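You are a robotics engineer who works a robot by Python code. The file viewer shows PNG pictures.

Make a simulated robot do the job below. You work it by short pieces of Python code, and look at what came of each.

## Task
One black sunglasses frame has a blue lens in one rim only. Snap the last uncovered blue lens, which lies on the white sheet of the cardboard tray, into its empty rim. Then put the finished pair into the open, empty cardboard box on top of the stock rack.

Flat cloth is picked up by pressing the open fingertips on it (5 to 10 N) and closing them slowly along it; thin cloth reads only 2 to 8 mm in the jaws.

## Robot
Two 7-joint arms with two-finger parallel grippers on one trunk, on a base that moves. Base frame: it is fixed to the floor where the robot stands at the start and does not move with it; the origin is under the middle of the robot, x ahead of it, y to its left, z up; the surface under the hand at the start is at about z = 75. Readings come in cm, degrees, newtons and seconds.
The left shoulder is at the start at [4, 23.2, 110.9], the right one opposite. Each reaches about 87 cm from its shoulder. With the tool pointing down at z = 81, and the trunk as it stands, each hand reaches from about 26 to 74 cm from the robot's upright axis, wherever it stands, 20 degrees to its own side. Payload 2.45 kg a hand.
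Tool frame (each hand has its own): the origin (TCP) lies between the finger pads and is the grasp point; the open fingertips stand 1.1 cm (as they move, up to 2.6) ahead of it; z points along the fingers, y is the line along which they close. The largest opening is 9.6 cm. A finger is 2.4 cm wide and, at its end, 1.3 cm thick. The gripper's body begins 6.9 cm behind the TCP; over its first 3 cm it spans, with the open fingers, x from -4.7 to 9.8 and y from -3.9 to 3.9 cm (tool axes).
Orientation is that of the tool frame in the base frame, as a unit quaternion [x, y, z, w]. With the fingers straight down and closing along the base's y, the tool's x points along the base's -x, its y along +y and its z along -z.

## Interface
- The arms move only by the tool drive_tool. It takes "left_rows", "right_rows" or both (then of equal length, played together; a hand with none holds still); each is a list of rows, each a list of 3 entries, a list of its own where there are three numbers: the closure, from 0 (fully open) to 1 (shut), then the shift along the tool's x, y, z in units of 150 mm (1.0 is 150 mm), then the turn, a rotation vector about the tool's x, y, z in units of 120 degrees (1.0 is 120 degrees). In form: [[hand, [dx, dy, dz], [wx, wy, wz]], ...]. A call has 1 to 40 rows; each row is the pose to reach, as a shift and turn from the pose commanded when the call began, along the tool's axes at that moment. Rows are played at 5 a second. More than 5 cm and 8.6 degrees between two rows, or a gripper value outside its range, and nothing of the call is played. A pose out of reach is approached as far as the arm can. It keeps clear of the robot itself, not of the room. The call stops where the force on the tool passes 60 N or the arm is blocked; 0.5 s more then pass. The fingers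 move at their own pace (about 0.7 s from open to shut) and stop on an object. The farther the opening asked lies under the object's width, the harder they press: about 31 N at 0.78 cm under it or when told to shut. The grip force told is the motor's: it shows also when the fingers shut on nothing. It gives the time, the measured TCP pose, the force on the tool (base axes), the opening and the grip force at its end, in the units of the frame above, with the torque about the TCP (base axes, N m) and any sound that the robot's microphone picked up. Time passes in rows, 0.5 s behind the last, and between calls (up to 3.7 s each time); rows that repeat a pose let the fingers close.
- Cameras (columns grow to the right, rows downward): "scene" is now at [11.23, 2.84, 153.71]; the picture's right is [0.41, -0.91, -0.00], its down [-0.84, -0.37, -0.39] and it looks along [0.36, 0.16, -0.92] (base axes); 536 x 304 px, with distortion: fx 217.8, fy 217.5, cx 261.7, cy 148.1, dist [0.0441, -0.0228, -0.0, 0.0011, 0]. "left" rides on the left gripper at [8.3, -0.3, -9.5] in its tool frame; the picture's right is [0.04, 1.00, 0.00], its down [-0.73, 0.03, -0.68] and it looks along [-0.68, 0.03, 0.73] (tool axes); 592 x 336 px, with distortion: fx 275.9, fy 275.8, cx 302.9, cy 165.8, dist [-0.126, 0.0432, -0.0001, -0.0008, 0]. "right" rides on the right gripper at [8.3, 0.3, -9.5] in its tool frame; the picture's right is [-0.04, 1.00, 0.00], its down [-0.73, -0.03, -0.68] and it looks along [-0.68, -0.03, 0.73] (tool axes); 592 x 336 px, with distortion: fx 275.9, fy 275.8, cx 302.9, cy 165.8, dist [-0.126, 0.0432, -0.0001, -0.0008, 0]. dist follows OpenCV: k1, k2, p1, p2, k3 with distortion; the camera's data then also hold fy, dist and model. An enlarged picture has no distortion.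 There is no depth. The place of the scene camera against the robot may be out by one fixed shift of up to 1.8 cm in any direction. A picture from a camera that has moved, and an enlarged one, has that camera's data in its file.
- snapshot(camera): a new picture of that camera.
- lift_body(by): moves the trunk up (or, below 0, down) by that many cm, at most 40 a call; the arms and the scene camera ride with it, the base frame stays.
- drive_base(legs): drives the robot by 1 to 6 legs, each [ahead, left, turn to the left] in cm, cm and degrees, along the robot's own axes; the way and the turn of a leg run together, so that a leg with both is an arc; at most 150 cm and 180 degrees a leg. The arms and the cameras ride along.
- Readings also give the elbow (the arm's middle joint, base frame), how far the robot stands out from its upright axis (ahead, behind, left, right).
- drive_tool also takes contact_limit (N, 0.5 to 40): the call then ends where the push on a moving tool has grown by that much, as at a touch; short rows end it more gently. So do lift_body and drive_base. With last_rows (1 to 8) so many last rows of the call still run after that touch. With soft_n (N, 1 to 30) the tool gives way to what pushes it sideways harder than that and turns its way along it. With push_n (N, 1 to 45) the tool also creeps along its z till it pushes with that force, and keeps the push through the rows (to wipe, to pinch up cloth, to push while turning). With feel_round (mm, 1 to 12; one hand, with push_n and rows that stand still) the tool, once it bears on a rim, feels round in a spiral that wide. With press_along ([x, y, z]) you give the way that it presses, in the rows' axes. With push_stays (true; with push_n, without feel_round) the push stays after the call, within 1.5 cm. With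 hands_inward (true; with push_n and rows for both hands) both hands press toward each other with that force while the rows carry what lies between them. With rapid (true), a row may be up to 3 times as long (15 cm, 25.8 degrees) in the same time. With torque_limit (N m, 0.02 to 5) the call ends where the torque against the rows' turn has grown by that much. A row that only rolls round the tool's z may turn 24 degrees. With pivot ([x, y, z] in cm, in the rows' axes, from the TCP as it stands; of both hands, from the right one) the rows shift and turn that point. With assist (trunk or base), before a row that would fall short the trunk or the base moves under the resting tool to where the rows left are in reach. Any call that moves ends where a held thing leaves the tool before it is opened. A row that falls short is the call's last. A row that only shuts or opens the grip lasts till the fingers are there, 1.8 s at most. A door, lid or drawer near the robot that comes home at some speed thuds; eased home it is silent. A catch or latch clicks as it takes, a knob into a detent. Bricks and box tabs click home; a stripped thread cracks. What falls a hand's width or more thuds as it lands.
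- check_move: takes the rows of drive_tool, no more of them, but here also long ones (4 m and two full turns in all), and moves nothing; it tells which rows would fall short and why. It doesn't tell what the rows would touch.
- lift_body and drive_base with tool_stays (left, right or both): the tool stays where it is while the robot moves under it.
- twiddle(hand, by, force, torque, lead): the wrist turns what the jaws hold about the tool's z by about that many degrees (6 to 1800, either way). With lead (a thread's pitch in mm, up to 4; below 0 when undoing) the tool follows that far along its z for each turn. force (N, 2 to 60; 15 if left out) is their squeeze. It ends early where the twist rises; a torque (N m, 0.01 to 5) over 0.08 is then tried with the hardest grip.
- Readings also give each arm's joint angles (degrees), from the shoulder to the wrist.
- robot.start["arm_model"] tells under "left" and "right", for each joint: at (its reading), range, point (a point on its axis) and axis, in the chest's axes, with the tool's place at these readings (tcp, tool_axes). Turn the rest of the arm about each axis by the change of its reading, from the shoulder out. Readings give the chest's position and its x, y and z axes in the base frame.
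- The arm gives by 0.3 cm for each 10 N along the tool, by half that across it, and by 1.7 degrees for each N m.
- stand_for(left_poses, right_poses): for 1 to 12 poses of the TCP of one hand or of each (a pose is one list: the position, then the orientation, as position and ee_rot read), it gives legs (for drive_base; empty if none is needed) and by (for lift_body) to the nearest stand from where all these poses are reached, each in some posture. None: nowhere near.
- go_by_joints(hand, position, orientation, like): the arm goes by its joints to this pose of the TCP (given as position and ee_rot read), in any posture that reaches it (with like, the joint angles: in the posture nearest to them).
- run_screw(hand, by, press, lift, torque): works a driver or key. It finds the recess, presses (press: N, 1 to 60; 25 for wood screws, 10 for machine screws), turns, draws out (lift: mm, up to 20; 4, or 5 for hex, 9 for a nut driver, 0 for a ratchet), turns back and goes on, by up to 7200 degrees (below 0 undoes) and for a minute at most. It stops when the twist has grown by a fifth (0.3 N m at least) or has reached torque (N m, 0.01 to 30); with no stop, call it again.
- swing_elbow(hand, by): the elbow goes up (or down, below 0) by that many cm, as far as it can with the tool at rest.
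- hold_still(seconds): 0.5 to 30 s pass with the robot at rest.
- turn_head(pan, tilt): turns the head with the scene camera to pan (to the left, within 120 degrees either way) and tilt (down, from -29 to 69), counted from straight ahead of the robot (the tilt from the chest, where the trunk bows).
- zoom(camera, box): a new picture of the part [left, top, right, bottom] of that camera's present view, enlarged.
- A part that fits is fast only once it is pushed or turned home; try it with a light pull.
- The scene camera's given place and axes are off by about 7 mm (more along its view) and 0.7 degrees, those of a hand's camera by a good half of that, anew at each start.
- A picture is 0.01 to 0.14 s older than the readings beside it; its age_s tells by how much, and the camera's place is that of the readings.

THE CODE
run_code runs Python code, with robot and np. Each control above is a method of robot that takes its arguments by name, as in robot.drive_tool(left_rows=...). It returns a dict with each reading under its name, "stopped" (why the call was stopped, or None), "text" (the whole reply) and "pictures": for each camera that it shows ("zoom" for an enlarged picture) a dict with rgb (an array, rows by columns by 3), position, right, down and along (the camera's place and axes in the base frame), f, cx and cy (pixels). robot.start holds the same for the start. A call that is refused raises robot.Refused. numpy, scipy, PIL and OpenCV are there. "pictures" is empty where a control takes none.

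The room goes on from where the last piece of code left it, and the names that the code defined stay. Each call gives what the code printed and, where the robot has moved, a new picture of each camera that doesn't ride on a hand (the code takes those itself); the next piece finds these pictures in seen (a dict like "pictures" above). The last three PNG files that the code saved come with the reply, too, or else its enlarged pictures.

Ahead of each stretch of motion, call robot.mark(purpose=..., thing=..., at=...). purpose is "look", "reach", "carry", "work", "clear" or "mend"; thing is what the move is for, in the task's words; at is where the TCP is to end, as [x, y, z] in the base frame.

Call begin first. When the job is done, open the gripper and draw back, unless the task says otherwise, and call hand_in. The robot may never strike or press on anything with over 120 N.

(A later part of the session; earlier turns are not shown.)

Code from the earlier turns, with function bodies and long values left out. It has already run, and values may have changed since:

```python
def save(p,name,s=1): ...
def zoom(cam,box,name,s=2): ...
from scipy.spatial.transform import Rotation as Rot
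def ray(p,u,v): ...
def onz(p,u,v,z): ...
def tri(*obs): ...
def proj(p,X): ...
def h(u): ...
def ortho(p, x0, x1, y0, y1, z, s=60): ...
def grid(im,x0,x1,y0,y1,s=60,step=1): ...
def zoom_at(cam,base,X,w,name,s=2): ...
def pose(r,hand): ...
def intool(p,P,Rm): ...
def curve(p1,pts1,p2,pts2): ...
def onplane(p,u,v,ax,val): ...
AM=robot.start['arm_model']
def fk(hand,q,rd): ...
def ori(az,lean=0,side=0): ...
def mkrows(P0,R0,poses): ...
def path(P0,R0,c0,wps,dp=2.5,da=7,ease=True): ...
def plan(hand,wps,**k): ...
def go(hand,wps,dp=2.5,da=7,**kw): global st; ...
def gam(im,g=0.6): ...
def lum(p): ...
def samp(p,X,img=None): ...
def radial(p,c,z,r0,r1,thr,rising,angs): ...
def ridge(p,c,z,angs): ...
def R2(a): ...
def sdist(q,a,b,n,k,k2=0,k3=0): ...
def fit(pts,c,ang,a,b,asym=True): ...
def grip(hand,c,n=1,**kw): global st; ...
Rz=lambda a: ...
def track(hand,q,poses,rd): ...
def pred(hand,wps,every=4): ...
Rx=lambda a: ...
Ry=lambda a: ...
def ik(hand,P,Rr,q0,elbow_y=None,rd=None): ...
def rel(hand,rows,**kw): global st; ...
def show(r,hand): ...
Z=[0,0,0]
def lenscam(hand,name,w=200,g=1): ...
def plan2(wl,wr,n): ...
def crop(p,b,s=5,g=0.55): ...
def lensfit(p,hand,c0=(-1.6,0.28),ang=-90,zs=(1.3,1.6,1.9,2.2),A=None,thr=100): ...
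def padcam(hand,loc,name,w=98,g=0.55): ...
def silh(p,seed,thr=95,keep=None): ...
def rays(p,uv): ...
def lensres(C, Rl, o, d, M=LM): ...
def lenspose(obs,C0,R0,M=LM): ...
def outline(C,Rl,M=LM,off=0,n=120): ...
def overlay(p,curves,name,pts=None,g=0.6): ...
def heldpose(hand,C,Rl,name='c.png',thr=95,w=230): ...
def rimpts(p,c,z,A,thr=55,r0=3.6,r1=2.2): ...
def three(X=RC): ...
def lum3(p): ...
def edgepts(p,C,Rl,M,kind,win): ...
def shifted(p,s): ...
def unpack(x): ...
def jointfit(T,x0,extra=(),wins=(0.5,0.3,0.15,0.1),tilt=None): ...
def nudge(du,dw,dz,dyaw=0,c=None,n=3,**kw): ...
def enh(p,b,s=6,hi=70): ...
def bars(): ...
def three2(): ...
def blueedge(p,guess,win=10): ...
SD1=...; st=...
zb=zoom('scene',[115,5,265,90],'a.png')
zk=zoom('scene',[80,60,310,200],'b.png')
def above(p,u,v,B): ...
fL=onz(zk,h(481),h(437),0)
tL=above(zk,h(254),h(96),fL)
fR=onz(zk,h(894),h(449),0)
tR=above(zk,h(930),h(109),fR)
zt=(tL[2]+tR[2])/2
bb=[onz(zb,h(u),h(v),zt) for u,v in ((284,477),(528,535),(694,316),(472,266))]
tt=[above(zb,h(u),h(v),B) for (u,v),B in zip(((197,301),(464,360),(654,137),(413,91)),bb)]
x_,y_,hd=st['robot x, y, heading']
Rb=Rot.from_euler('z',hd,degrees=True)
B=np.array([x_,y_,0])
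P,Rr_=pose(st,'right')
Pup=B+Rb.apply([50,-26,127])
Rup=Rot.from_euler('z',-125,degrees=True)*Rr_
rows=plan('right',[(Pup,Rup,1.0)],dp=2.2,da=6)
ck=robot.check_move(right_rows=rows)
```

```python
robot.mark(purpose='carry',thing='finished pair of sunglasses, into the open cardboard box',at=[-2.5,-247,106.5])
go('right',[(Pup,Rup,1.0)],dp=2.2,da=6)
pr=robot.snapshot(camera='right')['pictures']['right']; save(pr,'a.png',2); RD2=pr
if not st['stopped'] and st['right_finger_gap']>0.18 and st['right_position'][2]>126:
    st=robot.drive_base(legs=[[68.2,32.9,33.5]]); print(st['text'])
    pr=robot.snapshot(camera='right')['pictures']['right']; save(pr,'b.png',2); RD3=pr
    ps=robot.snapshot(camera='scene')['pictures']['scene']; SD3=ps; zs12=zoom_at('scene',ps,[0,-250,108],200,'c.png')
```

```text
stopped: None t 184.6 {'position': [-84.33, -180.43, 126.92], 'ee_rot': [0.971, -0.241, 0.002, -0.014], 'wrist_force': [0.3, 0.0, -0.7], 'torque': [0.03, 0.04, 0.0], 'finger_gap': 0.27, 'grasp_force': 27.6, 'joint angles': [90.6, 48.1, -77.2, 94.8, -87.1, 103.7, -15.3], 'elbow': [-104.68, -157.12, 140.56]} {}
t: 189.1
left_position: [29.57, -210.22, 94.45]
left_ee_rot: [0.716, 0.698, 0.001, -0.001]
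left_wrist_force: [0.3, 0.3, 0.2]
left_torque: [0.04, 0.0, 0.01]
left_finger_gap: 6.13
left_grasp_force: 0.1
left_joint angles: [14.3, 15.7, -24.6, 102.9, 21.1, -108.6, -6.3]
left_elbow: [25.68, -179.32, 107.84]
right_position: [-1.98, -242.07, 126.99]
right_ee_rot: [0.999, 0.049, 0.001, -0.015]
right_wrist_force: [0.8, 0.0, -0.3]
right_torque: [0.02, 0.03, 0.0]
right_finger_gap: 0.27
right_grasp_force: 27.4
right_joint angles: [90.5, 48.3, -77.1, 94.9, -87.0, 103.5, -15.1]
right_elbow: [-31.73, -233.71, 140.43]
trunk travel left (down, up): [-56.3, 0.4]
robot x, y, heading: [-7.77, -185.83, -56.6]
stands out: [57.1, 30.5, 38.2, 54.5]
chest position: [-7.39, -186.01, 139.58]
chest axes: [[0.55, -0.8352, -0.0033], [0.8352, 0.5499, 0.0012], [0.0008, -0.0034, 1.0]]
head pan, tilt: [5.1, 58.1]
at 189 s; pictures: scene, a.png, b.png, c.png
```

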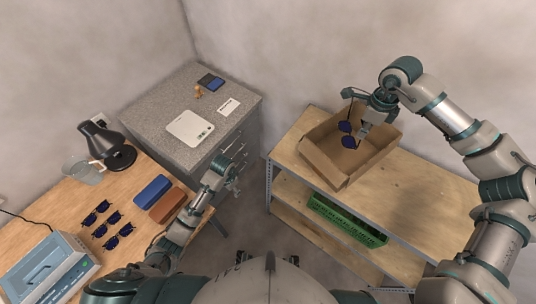

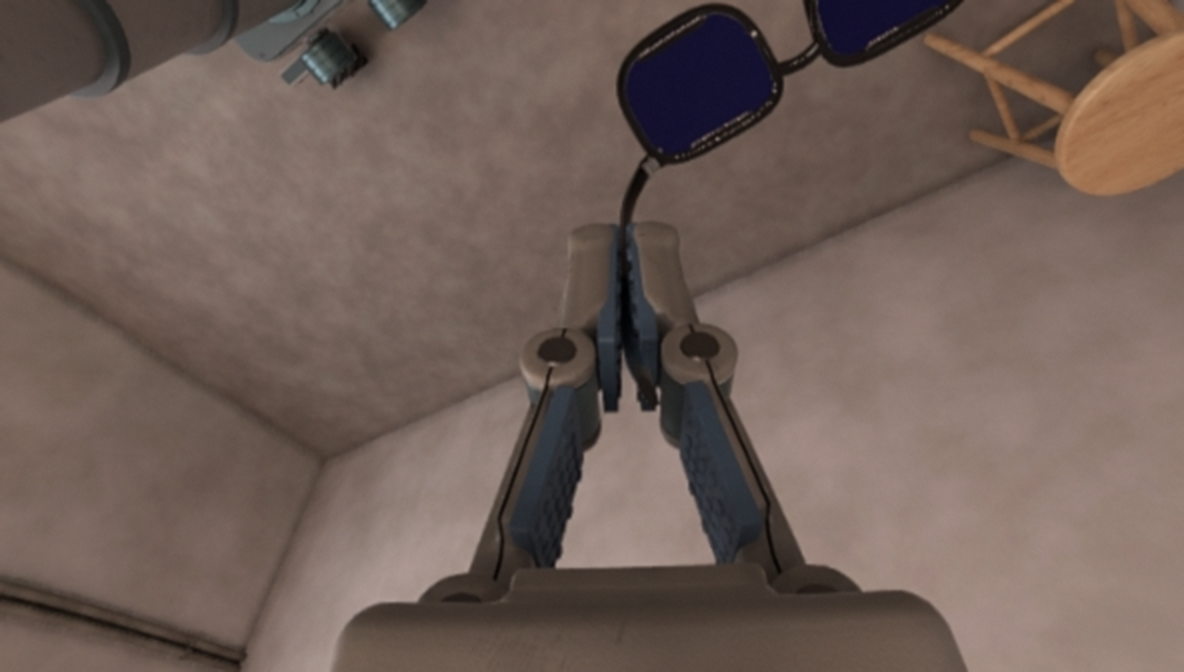

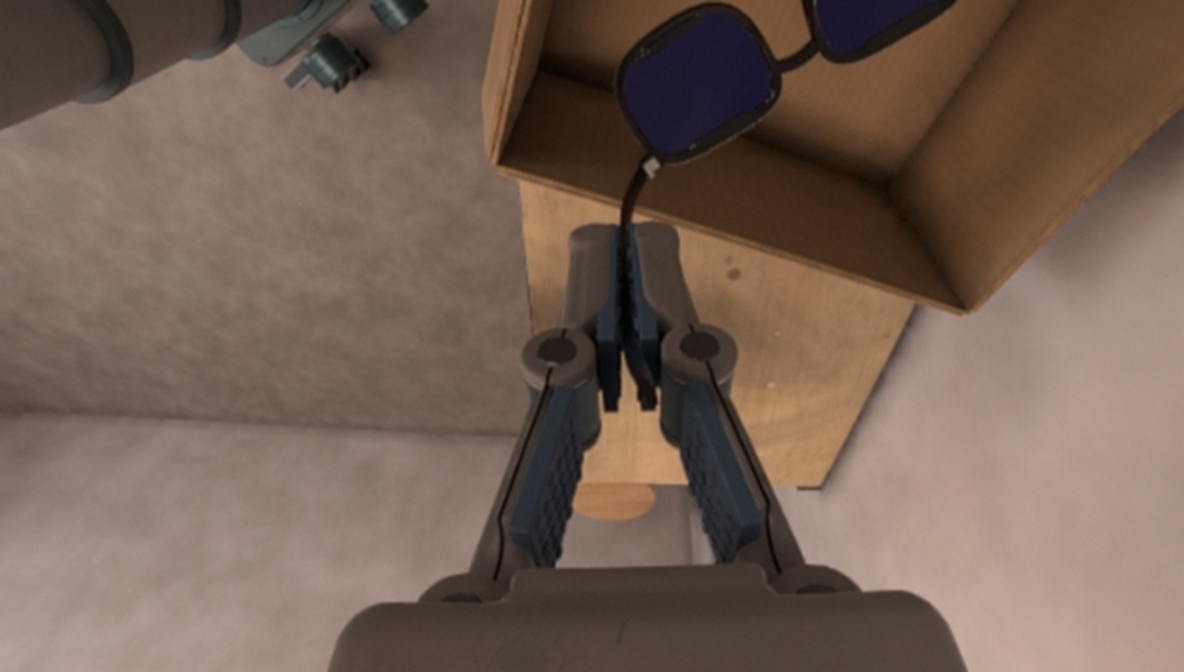

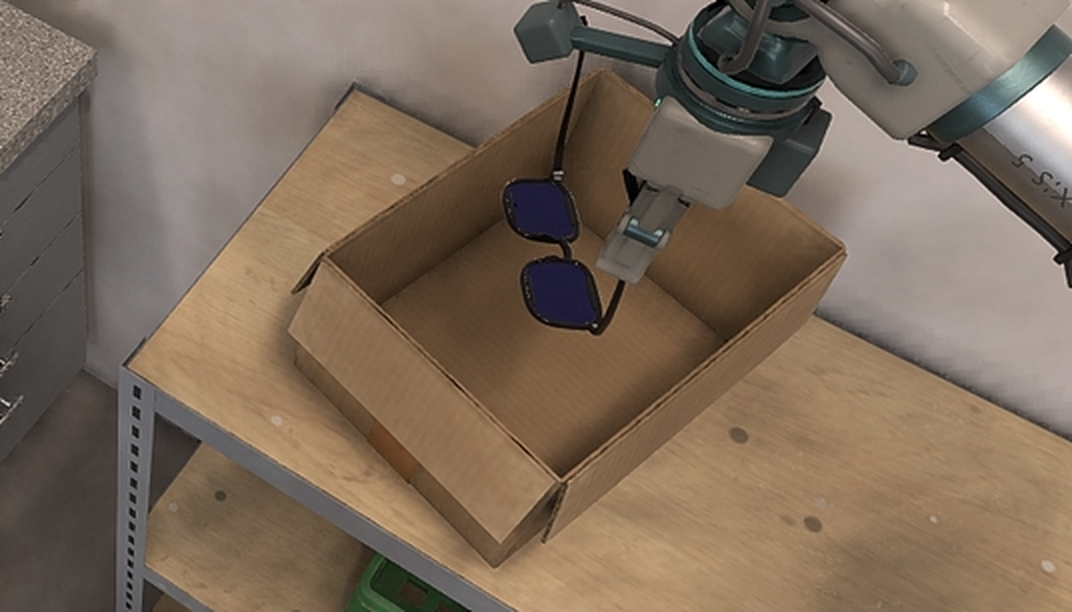

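```python
for n,(s_,r_) in dict(nearR=((560,481),(497,168)),farR=((845,249),(967,313)),floorFarR=((727,343),(890,186)),hinge=((596,328),(651,166))).items():
    print(n,tri((zs12,h(s_[0]),h(s_[1])),(RD3,h(r_[0]),h(r_[1]))))
cs=[onz(zs12,h(u),h(v),111.4) for u,v in ((325,253),(560,481),(845,249),(603,69))]; print(cs,np.mean(cs,0))
print('R cam',onz(RD3,h(497),h(168),111.4),onz(RD3,h(967),h(313),111.4),onz(RD3,h(890),h(186),95.7),onz(RD3,h(540),h(68),95.7))
print('hinges',onz(zs12,h(596),h(328),117.3),onz(zs12,h(558),h(176),117.3),'rim',onz(zs12,h(503),h(195),116.6),'tip',onz(zs12,h(584),h(20),131))
```

```text
nearR (array([  -7.31, -236.31,  109.86]), [0.21946109923498108, 0.2194610992350273])
farR (array([ -15.67, -267.53,  108.98]), [0.6438997201392829, 0.6438997201391866])
floorFarR (array([ -13.41, -265.64,   95.6 ]), [0.42316512234583975, 0.42316512234584314])
hinge (array([  -3.66, -243.86,  116.26]), [0.32977967759433197, 0.3297796775943328])
[array([  14.84, -241.49,  111.4 ]), array([  -7.41, -235.49,  111.4 ]), array([ -15.44, -265.93,  111.4 ]), array([   6.86, -271.6 ,  111.4 ])] [  -0.29 -253.63  111.4 ]
R cam [  -6.31 -236.56  111.4 ] [ -13.31 -264.49  111.4 ] [ -13.04 -265.18   95.7 ] [  -6.16 -236.73   95.7 ]
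hinges [  -3.91 -243.31  117.3 ] [   3.92 -253.4   117.3 ] rim [   6.28 -250.04  116.6 ] tip [   6.83 -252.75  131.  ]
at 189 s; pictures: none, as the robot has not moved
```

```python
P,Rr_=pose(st,'right')
robot.mark(purpose='carry',thing='finished pair of sunglasses, into the open cardboard box',at=[-2.6,-247.3,106.5])
go('right',[([-2.5,-246.3,122.5],Rr_,1.0),([-2.6,-247.3,117],Rr_,1.0),([-2.6,-247.3,109.3],Rr_,1.0)],dp=2.0)
P,Rr_=pose(st,'right'); dn=Rr_.inv().apply([0,0,-1])
rel('right',[(1.0,dn*0.25*i,Z) for i in range(1,19)],contact_limit=2)
pr=robot.snapshot(camera='right')['pictures']['right']; overlay(pr,[],'b.png',g=.7); RD4=pr
ps=robot.snapshot(camera='scene')['pictures']['scene']; zs13=zoom_at('scene',ps,[0,-250,104],130,'c.png')
```

```text
stopped: None t 191.8 {'position': [-2.57, -247.2, 109.18], 'ee_rot': [0.999, 0.048, 0.001, -0.014], 'wrist_force': [-0.6, -0.8, -0.3], 'torque': [-0.02, 0.01, -0.01], 'finger_gap': 0.27, 'grasp_force': 27.6, 'joint angles': [75.1, 46.4, -82.5, 82.6, -98.4, 85.9, -26.4], 'elbow': [-31.05, -233.6, 133.37]} {}
stopped: stopped in row 15 (right hand): the force on the tool changed by as much as was asked; the commanded pose now lies on the row's line, as far along as the tool got t 195.3 {'position': [-2.58, -247.21, 105.88], 'ee_rot': [0.999, 0.048, 0.001, -0.015], 'wrist_force': [0.2, 0.7, 1.6], 'torque': [0.0, 0.02, 0.0], 'finger_gap': 0.27, 'grasp_force': 27.5, 'joint angles': [72.1, 45.3, -83.3, 80.4, -100.0, 82.5, -27.3], 'elbow': [-30.67, -233.01, 131.84]} {}
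at 195 s; pictures: scene, b.png, c.png
```

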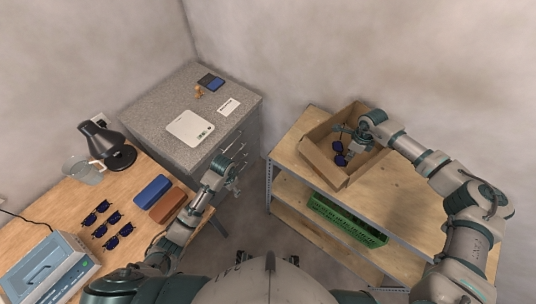

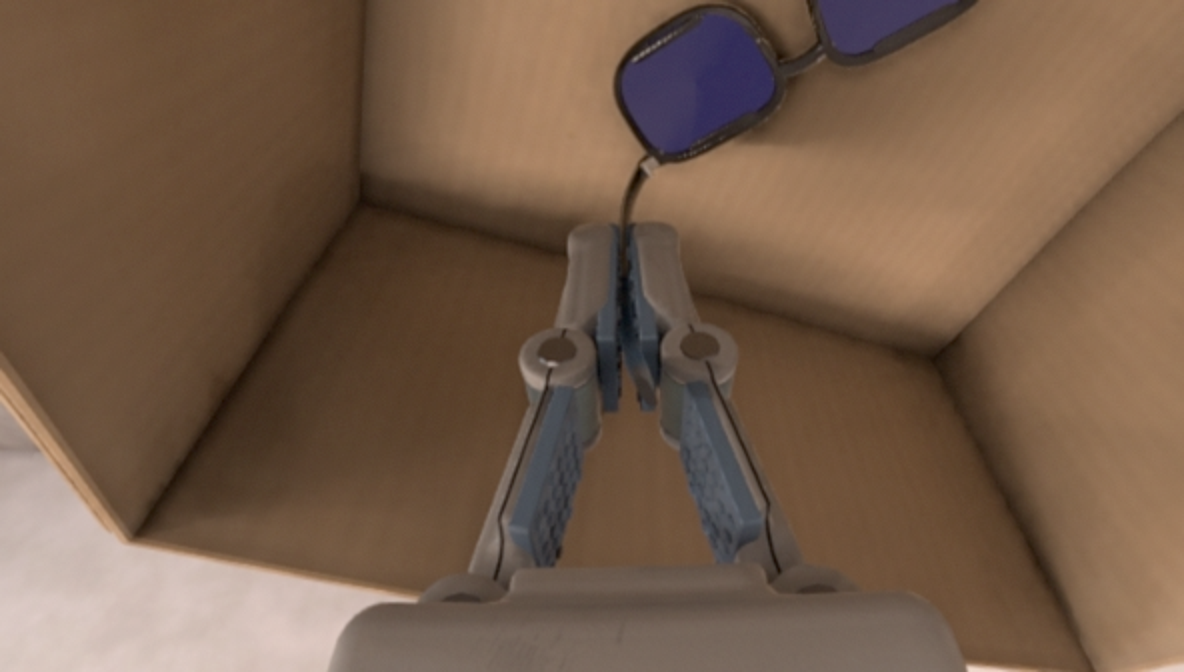

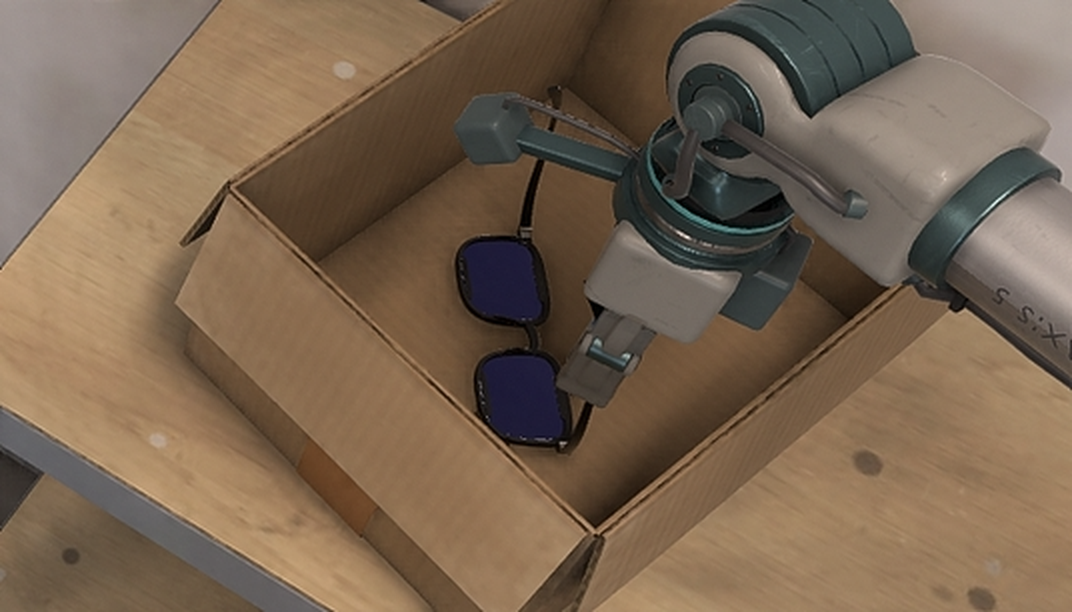

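```python
P,Rr_=pose(st,'right')
robot.mark(purpose='clear',thing='finished pair of sunglasses in the cardboard box',at=[-13,-229,124])
go('right',[(P,Rr_,0.9),(P+[0,0,0.02],Rr_,0.78),(P+[0,0,0.05],Rr_,0.66),(P+[0,0,0.3],Rr_,0.6),(P+[0,0,1.5],Rr_,0.6),(P+[0,0,11],Rr_,0.6),(P+[-2,3.5,14.5],Rr_,0.5),([-13,-229,124],Rr_,0.2)],dp=2.5)
ps=robot.snapshot(camera='scene')['pictures']['scene']; zs14=zoom_at('scene',ps,[0,-250,104],130,'a.png')
zs15=zoom_at('scene',ps,[0.5,-253,98],55,'b.png'); overlay(zs15,[],'b.png',g=.7)
pr=robot.snapshot(camera='right')['pictures']['right']; overlay(pr,[],'c.png',g=.7)
```

```text
stopped: None t 199.2 {'position': [-13.01, -229.04, 124.05], 'ee_rot': [0.999, 0.048, -0.001, -0.013], 'wrist_force': [-0.5, 0.0, -0.3], 'torque': [0.01, -0.04, 0.0], 'finger_gap': 7.52, 'grasp_force': 0.1, 'joint angles': [86.5, 70.6, -74.6, 132.2, -81.3, 99.7, 0.0], 'elbow': [-44.54, -229.03, 139.34]} {}
at 199 s; pictures: scene, a.png, b.png, c.png
```

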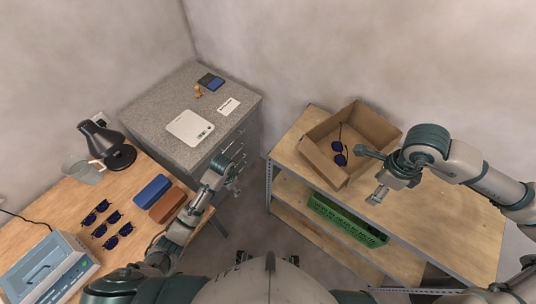

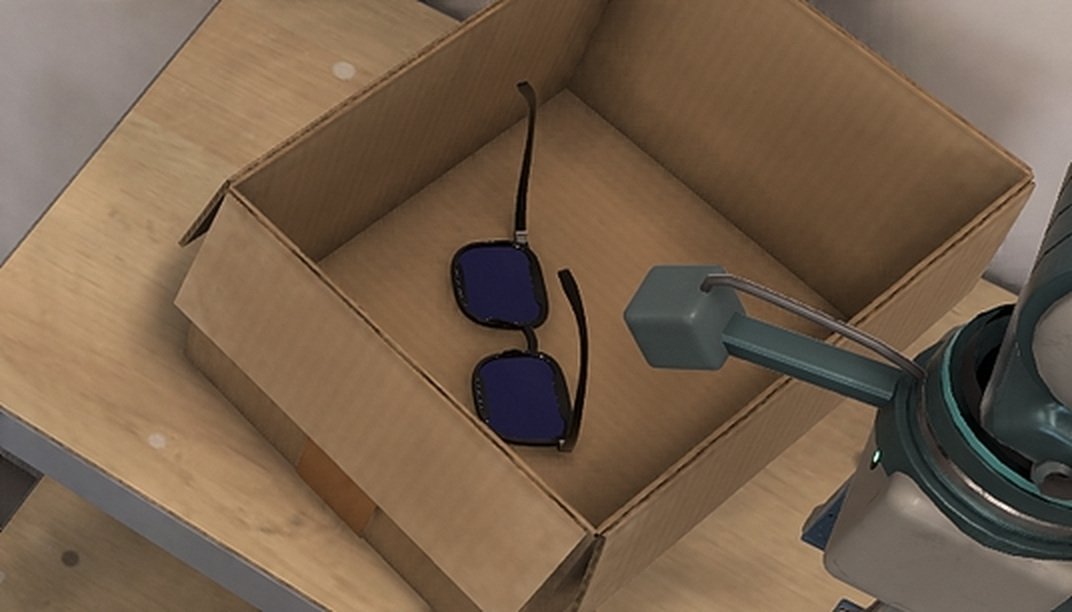

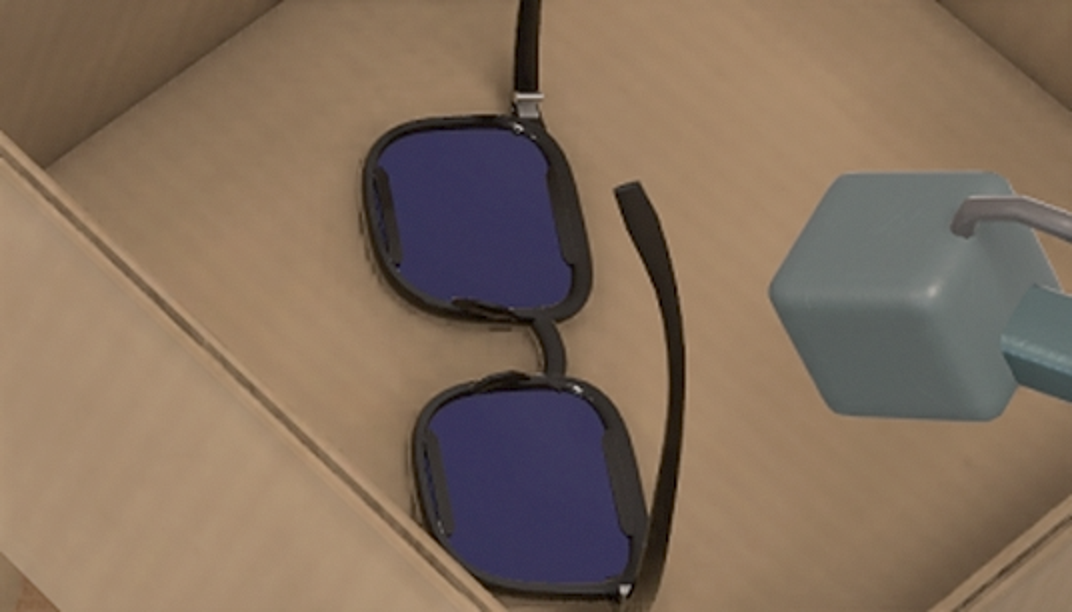

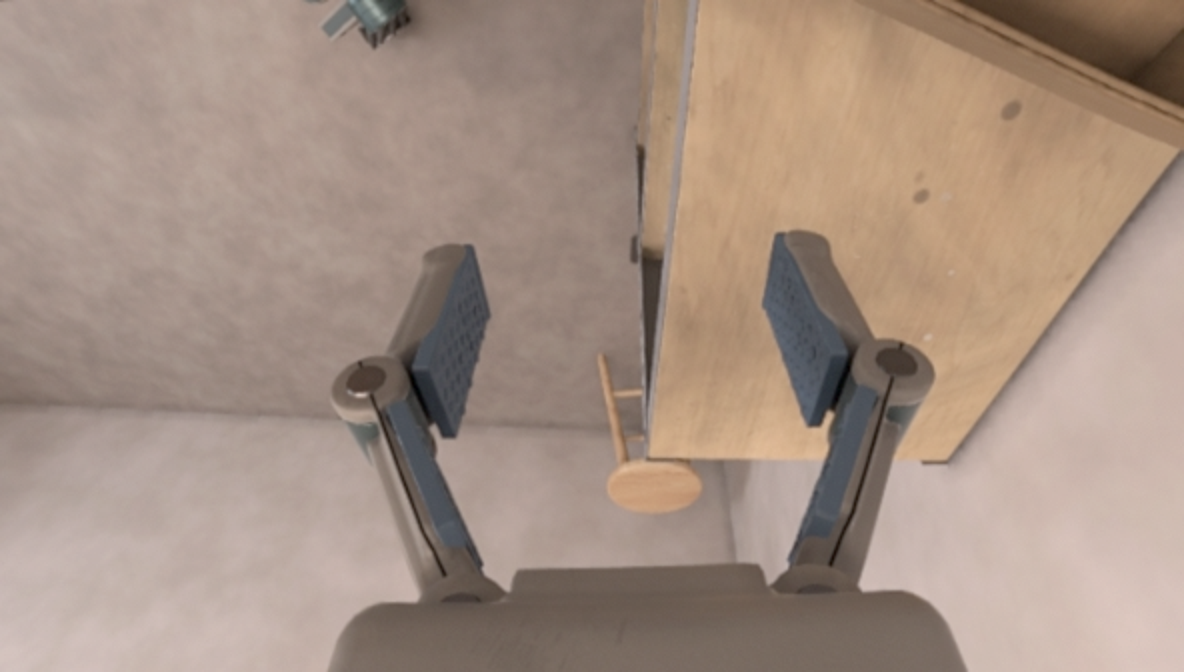

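Request:
hand_in()

```text
Handed in.
```

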